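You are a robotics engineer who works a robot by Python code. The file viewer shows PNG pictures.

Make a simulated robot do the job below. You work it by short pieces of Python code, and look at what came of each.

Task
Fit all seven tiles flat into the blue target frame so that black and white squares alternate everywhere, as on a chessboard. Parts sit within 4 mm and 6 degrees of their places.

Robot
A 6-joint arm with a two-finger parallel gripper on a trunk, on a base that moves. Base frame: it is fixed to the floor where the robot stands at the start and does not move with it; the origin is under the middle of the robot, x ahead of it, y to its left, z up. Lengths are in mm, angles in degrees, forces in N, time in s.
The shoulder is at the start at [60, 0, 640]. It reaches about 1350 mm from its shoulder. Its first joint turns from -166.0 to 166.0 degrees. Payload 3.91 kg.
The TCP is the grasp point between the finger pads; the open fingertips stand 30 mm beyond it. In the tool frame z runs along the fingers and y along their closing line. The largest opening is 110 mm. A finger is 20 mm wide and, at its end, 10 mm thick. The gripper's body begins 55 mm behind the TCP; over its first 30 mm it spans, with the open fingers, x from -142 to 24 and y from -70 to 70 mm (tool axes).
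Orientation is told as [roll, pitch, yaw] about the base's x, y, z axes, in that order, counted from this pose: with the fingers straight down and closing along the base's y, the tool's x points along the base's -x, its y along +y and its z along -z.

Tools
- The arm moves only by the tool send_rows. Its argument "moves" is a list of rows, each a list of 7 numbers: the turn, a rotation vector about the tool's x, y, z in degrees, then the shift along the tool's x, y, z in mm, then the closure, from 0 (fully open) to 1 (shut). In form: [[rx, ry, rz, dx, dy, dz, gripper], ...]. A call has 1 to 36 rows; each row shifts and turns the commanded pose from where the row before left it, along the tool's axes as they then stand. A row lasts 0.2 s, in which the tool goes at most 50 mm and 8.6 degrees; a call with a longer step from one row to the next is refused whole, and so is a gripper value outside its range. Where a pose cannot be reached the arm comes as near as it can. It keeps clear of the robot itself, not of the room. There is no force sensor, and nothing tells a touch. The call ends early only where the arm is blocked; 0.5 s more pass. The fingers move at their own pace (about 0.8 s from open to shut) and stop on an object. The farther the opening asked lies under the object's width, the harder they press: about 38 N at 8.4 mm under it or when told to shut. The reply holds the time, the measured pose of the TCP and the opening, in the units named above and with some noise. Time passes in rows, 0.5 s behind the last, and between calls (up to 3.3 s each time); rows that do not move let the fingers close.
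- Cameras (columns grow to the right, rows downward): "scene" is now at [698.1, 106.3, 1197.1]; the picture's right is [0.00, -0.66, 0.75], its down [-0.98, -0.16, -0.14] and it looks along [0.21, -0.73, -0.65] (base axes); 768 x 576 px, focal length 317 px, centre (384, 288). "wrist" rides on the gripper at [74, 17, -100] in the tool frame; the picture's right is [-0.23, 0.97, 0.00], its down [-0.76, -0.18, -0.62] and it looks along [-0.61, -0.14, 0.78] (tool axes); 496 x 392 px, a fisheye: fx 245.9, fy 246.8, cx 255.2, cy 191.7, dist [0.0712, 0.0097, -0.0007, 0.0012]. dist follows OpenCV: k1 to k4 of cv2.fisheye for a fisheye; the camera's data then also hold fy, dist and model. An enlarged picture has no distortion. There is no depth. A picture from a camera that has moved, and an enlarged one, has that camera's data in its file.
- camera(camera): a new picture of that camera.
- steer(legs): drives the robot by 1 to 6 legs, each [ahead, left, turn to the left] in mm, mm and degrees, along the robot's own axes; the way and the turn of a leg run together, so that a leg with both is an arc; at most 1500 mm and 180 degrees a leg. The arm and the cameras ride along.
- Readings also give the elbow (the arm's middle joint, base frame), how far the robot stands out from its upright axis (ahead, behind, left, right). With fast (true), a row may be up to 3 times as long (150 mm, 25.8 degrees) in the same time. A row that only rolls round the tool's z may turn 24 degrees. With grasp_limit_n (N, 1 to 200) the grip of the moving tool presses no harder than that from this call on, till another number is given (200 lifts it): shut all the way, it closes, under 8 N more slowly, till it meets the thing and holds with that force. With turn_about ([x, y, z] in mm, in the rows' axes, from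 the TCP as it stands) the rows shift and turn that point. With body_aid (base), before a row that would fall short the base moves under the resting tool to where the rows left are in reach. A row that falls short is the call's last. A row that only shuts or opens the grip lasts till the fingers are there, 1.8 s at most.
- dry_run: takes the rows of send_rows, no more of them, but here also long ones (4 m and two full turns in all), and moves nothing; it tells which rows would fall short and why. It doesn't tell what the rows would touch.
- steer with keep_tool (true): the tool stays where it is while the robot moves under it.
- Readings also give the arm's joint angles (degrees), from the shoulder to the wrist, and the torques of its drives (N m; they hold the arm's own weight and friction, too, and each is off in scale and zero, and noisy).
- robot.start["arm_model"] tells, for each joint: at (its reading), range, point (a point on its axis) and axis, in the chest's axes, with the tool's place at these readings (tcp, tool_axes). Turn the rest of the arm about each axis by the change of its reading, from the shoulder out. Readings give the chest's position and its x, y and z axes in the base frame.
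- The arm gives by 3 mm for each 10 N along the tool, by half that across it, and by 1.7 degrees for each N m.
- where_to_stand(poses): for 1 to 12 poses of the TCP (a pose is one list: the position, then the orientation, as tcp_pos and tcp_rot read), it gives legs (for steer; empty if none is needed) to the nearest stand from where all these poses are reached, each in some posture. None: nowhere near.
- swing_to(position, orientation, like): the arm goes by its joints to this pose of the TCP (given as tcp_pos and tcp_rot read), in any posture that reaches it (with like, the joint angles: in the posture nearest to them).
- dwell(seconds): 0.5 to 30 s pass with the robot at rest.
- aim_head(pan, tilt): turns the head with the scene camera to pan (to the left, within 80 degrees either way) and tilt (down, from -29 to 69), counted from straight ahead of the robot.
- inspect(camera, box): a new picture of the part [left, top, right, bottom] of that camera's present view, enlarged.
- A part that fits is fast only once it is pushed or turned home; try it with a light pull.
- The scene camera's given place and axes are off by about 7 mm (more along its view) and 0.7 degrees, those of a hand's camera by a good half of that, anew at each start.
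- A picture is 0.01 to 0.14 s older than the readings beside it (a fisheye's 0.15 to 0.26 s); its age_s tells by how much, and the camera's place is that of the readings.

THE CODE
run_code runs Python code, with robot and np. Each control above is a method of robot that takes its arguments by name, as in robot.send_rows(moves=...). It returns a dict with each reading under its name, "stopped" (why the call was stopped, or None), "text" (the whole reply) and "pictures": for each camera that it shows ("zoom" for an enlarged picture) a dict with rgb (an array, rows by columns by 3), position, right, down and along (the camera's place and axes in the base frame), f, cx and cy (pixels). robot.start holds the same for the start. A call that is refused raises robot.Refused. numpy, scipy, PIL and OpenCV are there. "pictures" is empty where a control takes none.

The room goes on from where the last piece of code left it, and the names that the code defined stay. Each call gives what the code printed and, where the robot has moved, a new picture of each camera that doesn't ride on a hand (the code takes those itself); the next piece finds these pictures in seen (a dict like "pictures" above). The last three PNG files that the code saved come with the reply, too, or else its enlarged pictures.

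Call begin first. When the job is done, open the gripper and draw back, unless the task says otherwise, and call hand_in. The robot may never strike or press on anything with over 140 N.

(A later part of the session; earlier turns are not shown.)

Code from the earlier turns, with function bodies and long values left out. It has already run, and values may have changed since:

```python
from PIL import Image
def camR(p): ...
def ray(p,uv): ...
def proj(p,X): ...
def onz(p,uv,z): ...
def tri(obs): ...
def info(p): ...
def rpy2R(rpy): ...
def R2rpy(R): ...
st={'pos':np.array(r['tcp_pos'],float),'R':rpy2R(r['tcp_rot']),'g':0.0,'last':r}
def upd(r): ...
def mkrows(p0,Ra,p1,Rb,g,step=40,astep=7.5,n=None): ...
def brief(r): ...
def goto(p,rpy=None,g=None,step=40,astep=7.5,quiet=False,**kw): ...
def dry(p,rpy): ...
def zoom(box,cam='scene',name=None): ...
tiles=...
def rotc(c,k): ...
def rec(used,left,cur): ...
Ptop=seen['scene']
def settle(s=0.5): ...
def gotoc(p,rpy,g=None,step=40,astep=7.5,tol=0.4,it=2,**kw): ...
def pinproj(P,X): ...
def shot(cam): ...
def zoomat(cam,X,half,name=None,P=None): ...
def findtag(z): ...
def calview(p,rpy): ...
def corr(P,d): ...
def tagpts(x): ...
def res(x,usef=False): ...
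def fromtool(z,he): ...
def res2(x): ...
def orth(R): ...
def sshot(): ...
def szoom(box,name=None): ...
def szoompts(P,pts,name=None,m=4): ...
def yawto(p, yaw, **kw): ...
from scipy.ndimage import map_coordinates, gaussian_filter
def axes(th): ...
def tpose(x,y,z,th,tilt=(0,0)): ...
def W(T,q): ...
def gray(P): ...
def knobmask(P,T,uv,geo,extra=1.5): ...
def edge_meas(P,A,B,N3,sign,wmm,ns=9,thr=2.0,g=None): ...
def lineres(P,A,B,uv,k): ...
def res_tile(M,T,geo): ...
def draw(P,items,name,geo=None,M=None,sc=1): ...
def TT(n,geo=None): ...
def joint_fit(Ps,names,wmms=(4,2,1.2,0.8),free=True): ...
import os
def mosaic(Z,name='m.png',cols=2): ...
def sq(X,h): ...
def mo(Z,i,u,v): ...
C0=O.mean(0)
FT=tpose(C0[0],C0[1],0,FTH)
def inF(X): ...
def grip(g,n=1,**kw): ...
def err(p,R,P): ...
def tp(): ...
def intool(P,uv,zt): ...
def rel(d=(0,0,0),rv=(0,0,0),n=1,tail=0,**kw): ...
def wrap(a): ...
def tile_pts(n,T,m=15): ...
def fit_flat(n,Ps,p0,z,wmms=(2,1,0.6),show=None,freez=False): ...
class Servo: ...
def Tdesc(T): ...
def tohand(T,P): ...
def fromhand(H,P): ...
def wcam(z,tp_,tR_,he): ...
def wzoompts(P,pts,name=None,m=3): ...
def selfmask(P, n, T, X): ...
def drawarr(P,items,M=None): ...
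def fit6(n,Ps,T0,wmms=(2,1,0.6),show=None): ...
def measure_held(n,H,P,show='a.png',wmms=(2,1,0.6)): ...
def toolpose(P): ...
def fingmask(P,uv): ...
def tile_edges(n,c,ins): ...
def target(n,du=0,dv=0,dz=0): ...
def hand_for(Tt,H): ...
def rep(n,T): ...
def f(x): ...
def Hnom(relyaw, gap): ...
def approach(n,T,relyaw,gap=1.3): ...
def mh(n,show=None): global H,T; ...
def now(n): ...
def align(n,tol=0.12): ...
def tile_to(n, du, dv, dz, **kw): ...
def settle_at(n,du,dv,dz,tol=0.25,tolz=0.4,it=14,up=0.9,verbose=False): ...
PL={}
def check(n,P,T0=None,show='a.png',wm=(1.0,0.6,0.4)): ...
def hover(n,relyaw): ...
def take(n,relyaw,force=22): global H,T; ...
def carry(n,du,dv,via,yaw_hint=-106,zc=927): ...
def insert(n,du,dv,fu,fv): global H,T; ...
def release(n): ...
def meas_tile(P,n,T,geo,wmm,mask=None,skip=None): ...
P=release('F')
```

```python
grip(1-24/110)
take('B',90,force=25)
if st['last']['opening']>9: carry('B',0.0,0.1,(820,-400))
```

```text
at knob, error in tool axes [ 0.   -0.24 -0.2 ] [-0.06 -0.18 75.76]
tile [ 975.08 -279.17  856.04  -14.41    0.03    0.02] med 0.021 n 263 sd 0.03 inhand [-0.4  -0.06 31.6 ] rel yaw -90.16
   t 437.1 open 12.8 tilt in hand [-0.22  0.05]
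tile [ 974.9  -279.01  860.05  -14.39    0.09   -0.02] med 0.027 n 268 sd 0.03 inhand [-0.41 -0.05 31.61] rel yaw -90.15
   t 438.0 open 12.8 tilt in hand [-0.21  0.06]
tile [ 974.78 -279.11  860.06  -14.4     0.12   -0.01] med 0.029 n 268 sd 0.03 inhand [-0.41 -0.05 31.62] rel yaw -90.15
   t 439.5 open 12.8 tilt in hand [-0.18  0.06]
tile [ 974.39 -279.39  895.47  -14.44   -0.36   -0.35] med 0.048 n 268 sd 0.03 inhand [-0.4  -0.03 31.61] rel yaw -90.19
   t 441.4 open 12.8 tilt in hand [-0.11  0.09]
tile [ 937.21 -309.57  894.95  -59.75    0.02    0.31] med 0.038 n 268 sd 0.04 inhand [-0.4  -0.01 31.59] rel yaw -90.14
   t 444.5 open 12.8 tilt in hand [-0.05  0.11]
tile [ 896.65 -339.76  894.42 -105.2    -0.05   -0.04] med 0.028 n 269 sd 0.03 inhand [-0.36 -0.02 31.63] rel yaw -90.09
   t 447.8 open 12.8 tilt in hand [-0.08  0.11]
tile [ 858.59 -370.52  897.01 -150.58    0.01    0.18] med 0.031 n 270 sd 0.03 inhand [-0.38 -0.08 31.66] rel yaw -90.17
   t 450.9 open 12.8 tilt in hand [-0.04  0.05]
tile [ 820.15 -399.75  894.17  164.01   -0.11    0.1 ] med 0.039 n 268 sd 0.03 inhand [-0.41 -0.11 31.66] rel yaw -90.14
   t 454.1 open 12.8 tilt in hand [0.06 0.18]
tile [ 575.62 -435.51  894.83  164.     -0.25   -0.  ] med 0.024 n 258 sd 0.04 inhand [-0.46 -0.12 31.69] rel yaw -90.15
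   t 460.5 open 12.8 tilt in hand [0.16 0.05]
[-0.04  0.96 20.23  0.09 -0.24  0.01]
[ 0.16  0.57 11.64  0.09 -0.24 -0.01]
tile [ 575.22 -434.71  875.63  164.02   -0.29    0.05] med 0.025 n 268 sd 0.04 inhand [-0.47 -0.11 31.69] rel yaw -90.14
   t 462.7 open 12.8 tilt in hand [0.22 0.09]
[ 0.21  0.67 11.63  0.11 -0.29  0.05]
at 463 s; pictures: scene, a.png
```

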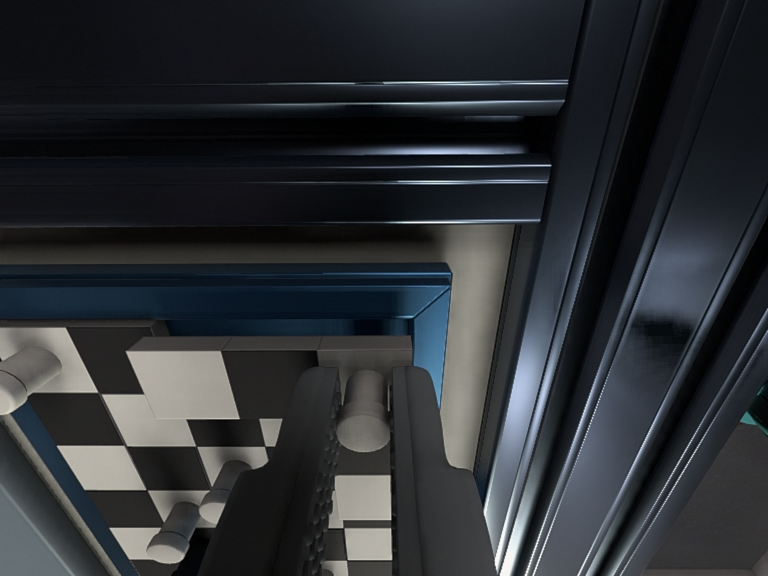

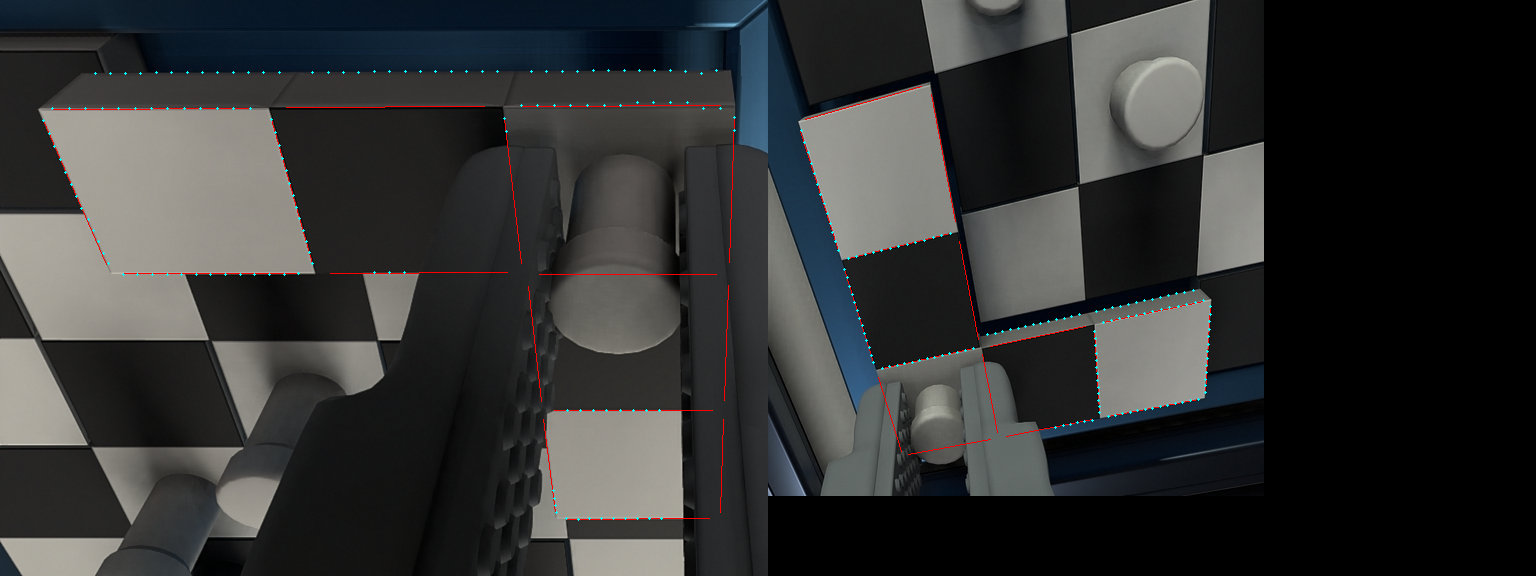

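```python
ok=insert('B',0.0,0.1,0.0,0.1)
```

```text
rot err [0.15 0.11 0.05]
above [-0.2   0.3   9.84 -0.08 -0.15 -0.1 ]
dz 8 [ 0.41  1.19  8.01 -0.07 -0.31 -0.09] in-hand change [-0.05 -0.01  0.04] [-0.03 -0.16 -0.01] n 205
dz 6.5 [ 0.01  0.17  6.21 -0.05 -0.31 -0.09] in-hand change [-0.05 -0.02  0.04] [-0.03 -0.16 -0.02] n 181
dz 5 [-0.34  0.06  5.52 -0.06 -0.34 -0.06] in-hand change [-0.05 -0.02  0.03] [-0.01 -0.2  -0.02] n 181
dz 3.5 [ 0.27 -0.01  3.73 -0.07 -0.37 -0.04] in-hand change [-0.06 -0.02  0.01] [-0.   -0.24 -0.02] n 180
dz 2 [ 0.68 -0.19  1.99 -0.03 -0.38 -0.02] in-hand change [-0.05 -0.02 -0.01] [ 0.02 -0.28 -0.01] n 180
dz 1 [ 0.43 -0.16  1.15 -0.07 -0.42  0.  ] in-hand change [-0.05 -0.02 -0.01] [ 0.02 -0.29 -0.02] n 180
final [ 0.04  0.2   0.39 -0.09 -0.11 -0.12]
tile [ 575.58 -434.71  864.36  163.83   -0.26   -0.06] med 0.027 n 180 sd 0.04 inhand [-0.52 -0.14 31.72] rel yaw -90.14
   t 479.0 open 12.8 tilt in hand [0.39 0.11]
[ 0.11  0.33  0.36 -0.09 -0.26 -0.06]
at 479 s; pictures: scene, a.png
```

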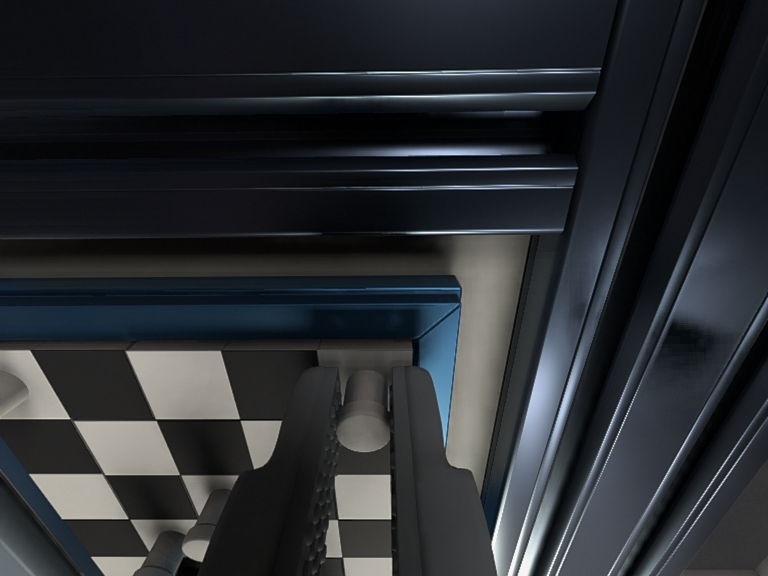

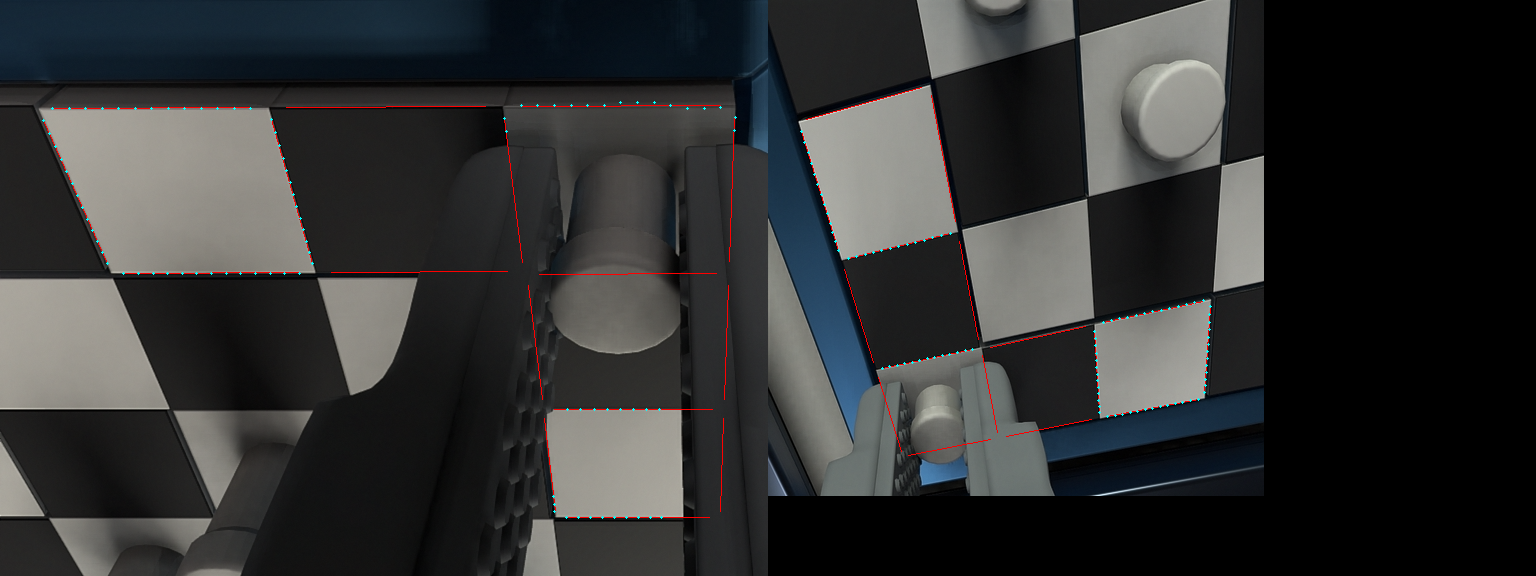

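```python
P=release('B')
goto([P['tp'][0],P['tp'][1],965],None,quiet=True); grip(0.0); sshot()
P=yawto([C0[0]-10,C0[1],965],-16)
for k in tiles: PL[k]=check(k,P,show=None)
os.remove('a.png')
Z=szoompts(P,W(FT,[[95,82,862],[-95,82,862],[95,-82,862],[-95,-82,862]]),'c.png')
Yg=gray(Z)
for y in range(5):
    row=[]
    for x in range(6):
        uv=proj(Z,W(FT,[[(x-2.5)*26+a,(y-2)*26+b,864] for a in(-9.5,9.5) for b in(-9.5,9.5)]))
        row.append(int(np.median(map_coordinates(Yg,[uv[:,1],uv[:,0]],order=1))))
    print(row)
```

```text
open 18.9 hand moved [ 0.26  0.23 -0.45]
B rests at [ 0.17  0.27  0.04 -0.1   0.07 -0.07] med 0.025 n 268 sd 0.04
t 487.7 pos [ 635.03 -385.81  965.15] rpy [ -0.24   0.04 -15.9 ] open 109.9 J [33.8, 9.1, 0.0, 90.3, -0.2, 80.3, -17.9]
A rests at [-0.64 -0.06  0.12  0.15  0.24  0.13] med 0.010 n 83 sd 0.15
B rests at [ 0.09  0.19  0.18 -0.12 -0.03  0.07] med 0.027 n 254 sd 0.04
C rests at [-0.22 -0.02  0.08  0.11  0.01  0.1 ] med 0.022 n 180 sd 0.08
D rests at [-0.43  0.04 -0.02 -0.04 -0.11  0.16] med 0.021 n 297 sd 0.07
E rests at [ 0.03 -0.17  0.07  0.03  0.16  0.04] med 0.023 n 192 sd 0.13
F rests at [ 0.31 -0.09  0.02 -0.13 -0.01  0.07] med 0.027 n 175 sd 0.08
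G rests at [-0.12 -0.23 -0.07  0.01  0.3   0.16] med 0.019 n 162 sd 0.09
[38, 168, 35, 166, 34, 154]
[168, 34, 137, 31, 165, 35]
[39, 169, 35, 156, 32, 165]
[163, 34, 156, 32, 164, 35]
[39, 175, 35, 171, 34, 157]
at 488 s; pictures: scene, c.png
```

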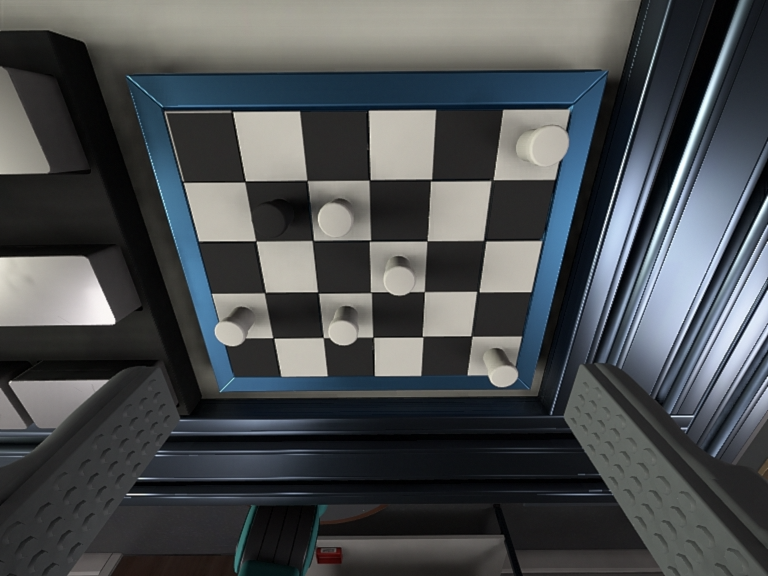

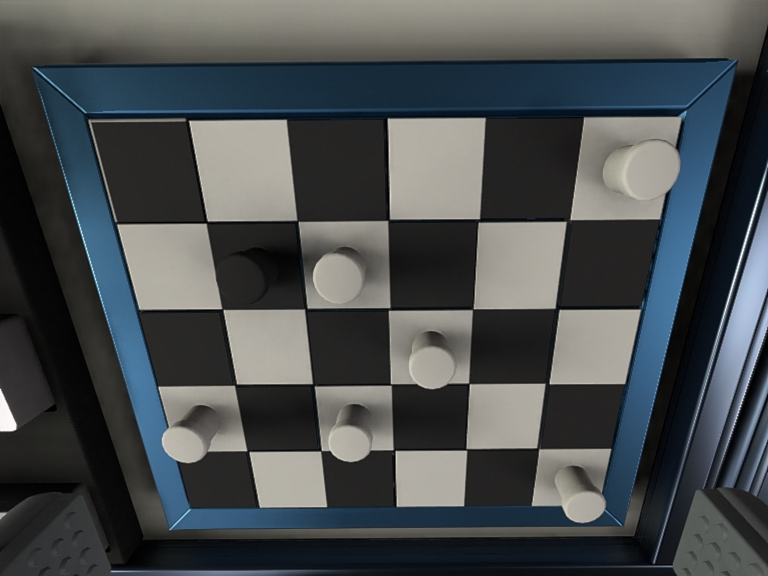

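```python
P=yawto([679,-371,1130],0)
r=robot.aim_head(pan=0,tilt=0); settle(1.0)
Pn=shot('scene'); mosaic([Ptop,Pn],'m.png'); brief(st['last'])
```

```text
t 489.8 pos [ 677.05 -371.11 1132.53] rpy [ 0.03 -0.16 -0.3 ] open 109.9 J [31.1, 13.3, 0.0, 67.3, 0.1, 99.1, -30.8]
t 492.1 pos [676.5, -370.4, 1132.6] rot [0.0, -0.2, -0.2] open 109.9 J [31.1, 13.3, 0.0, 67.3, 0.1, 99.1, -30.8] stopped None
at 492 s; pictures: scene, m.png
```

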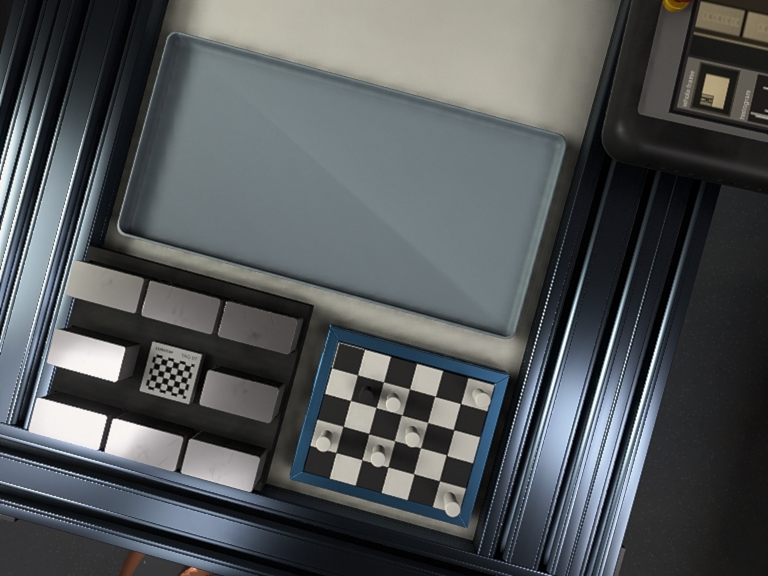

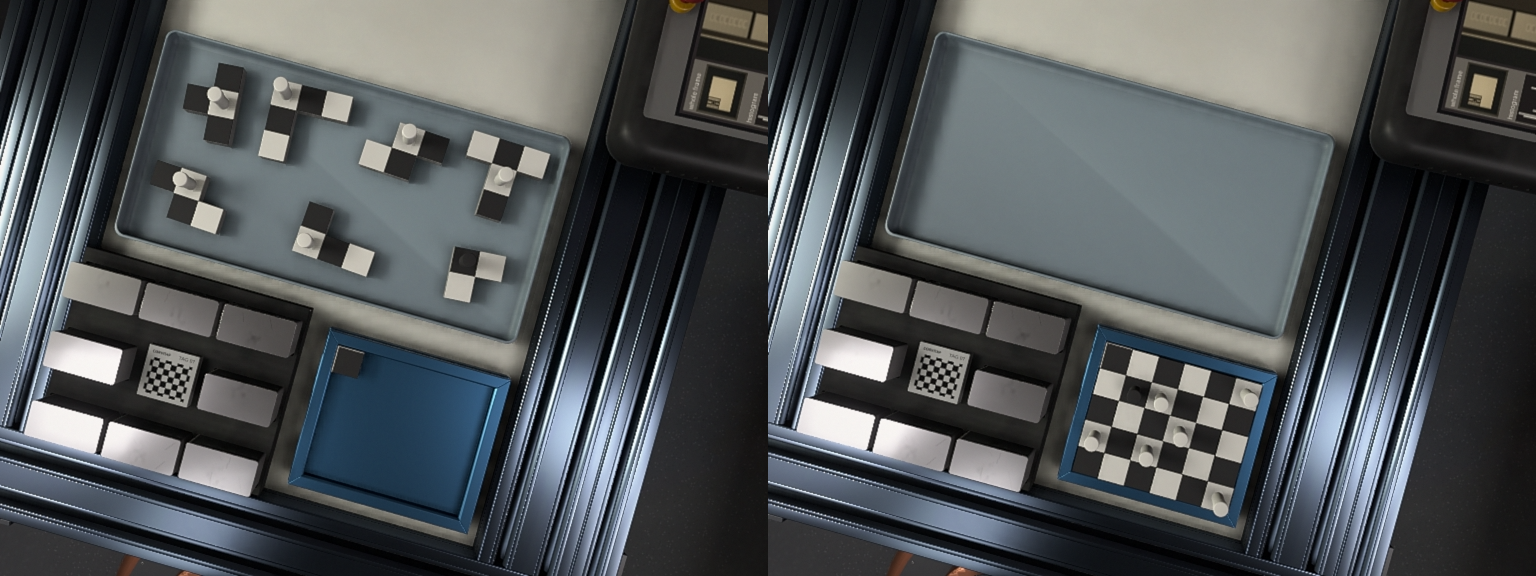

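Request:
hand_in()

```text
Handed in.
```

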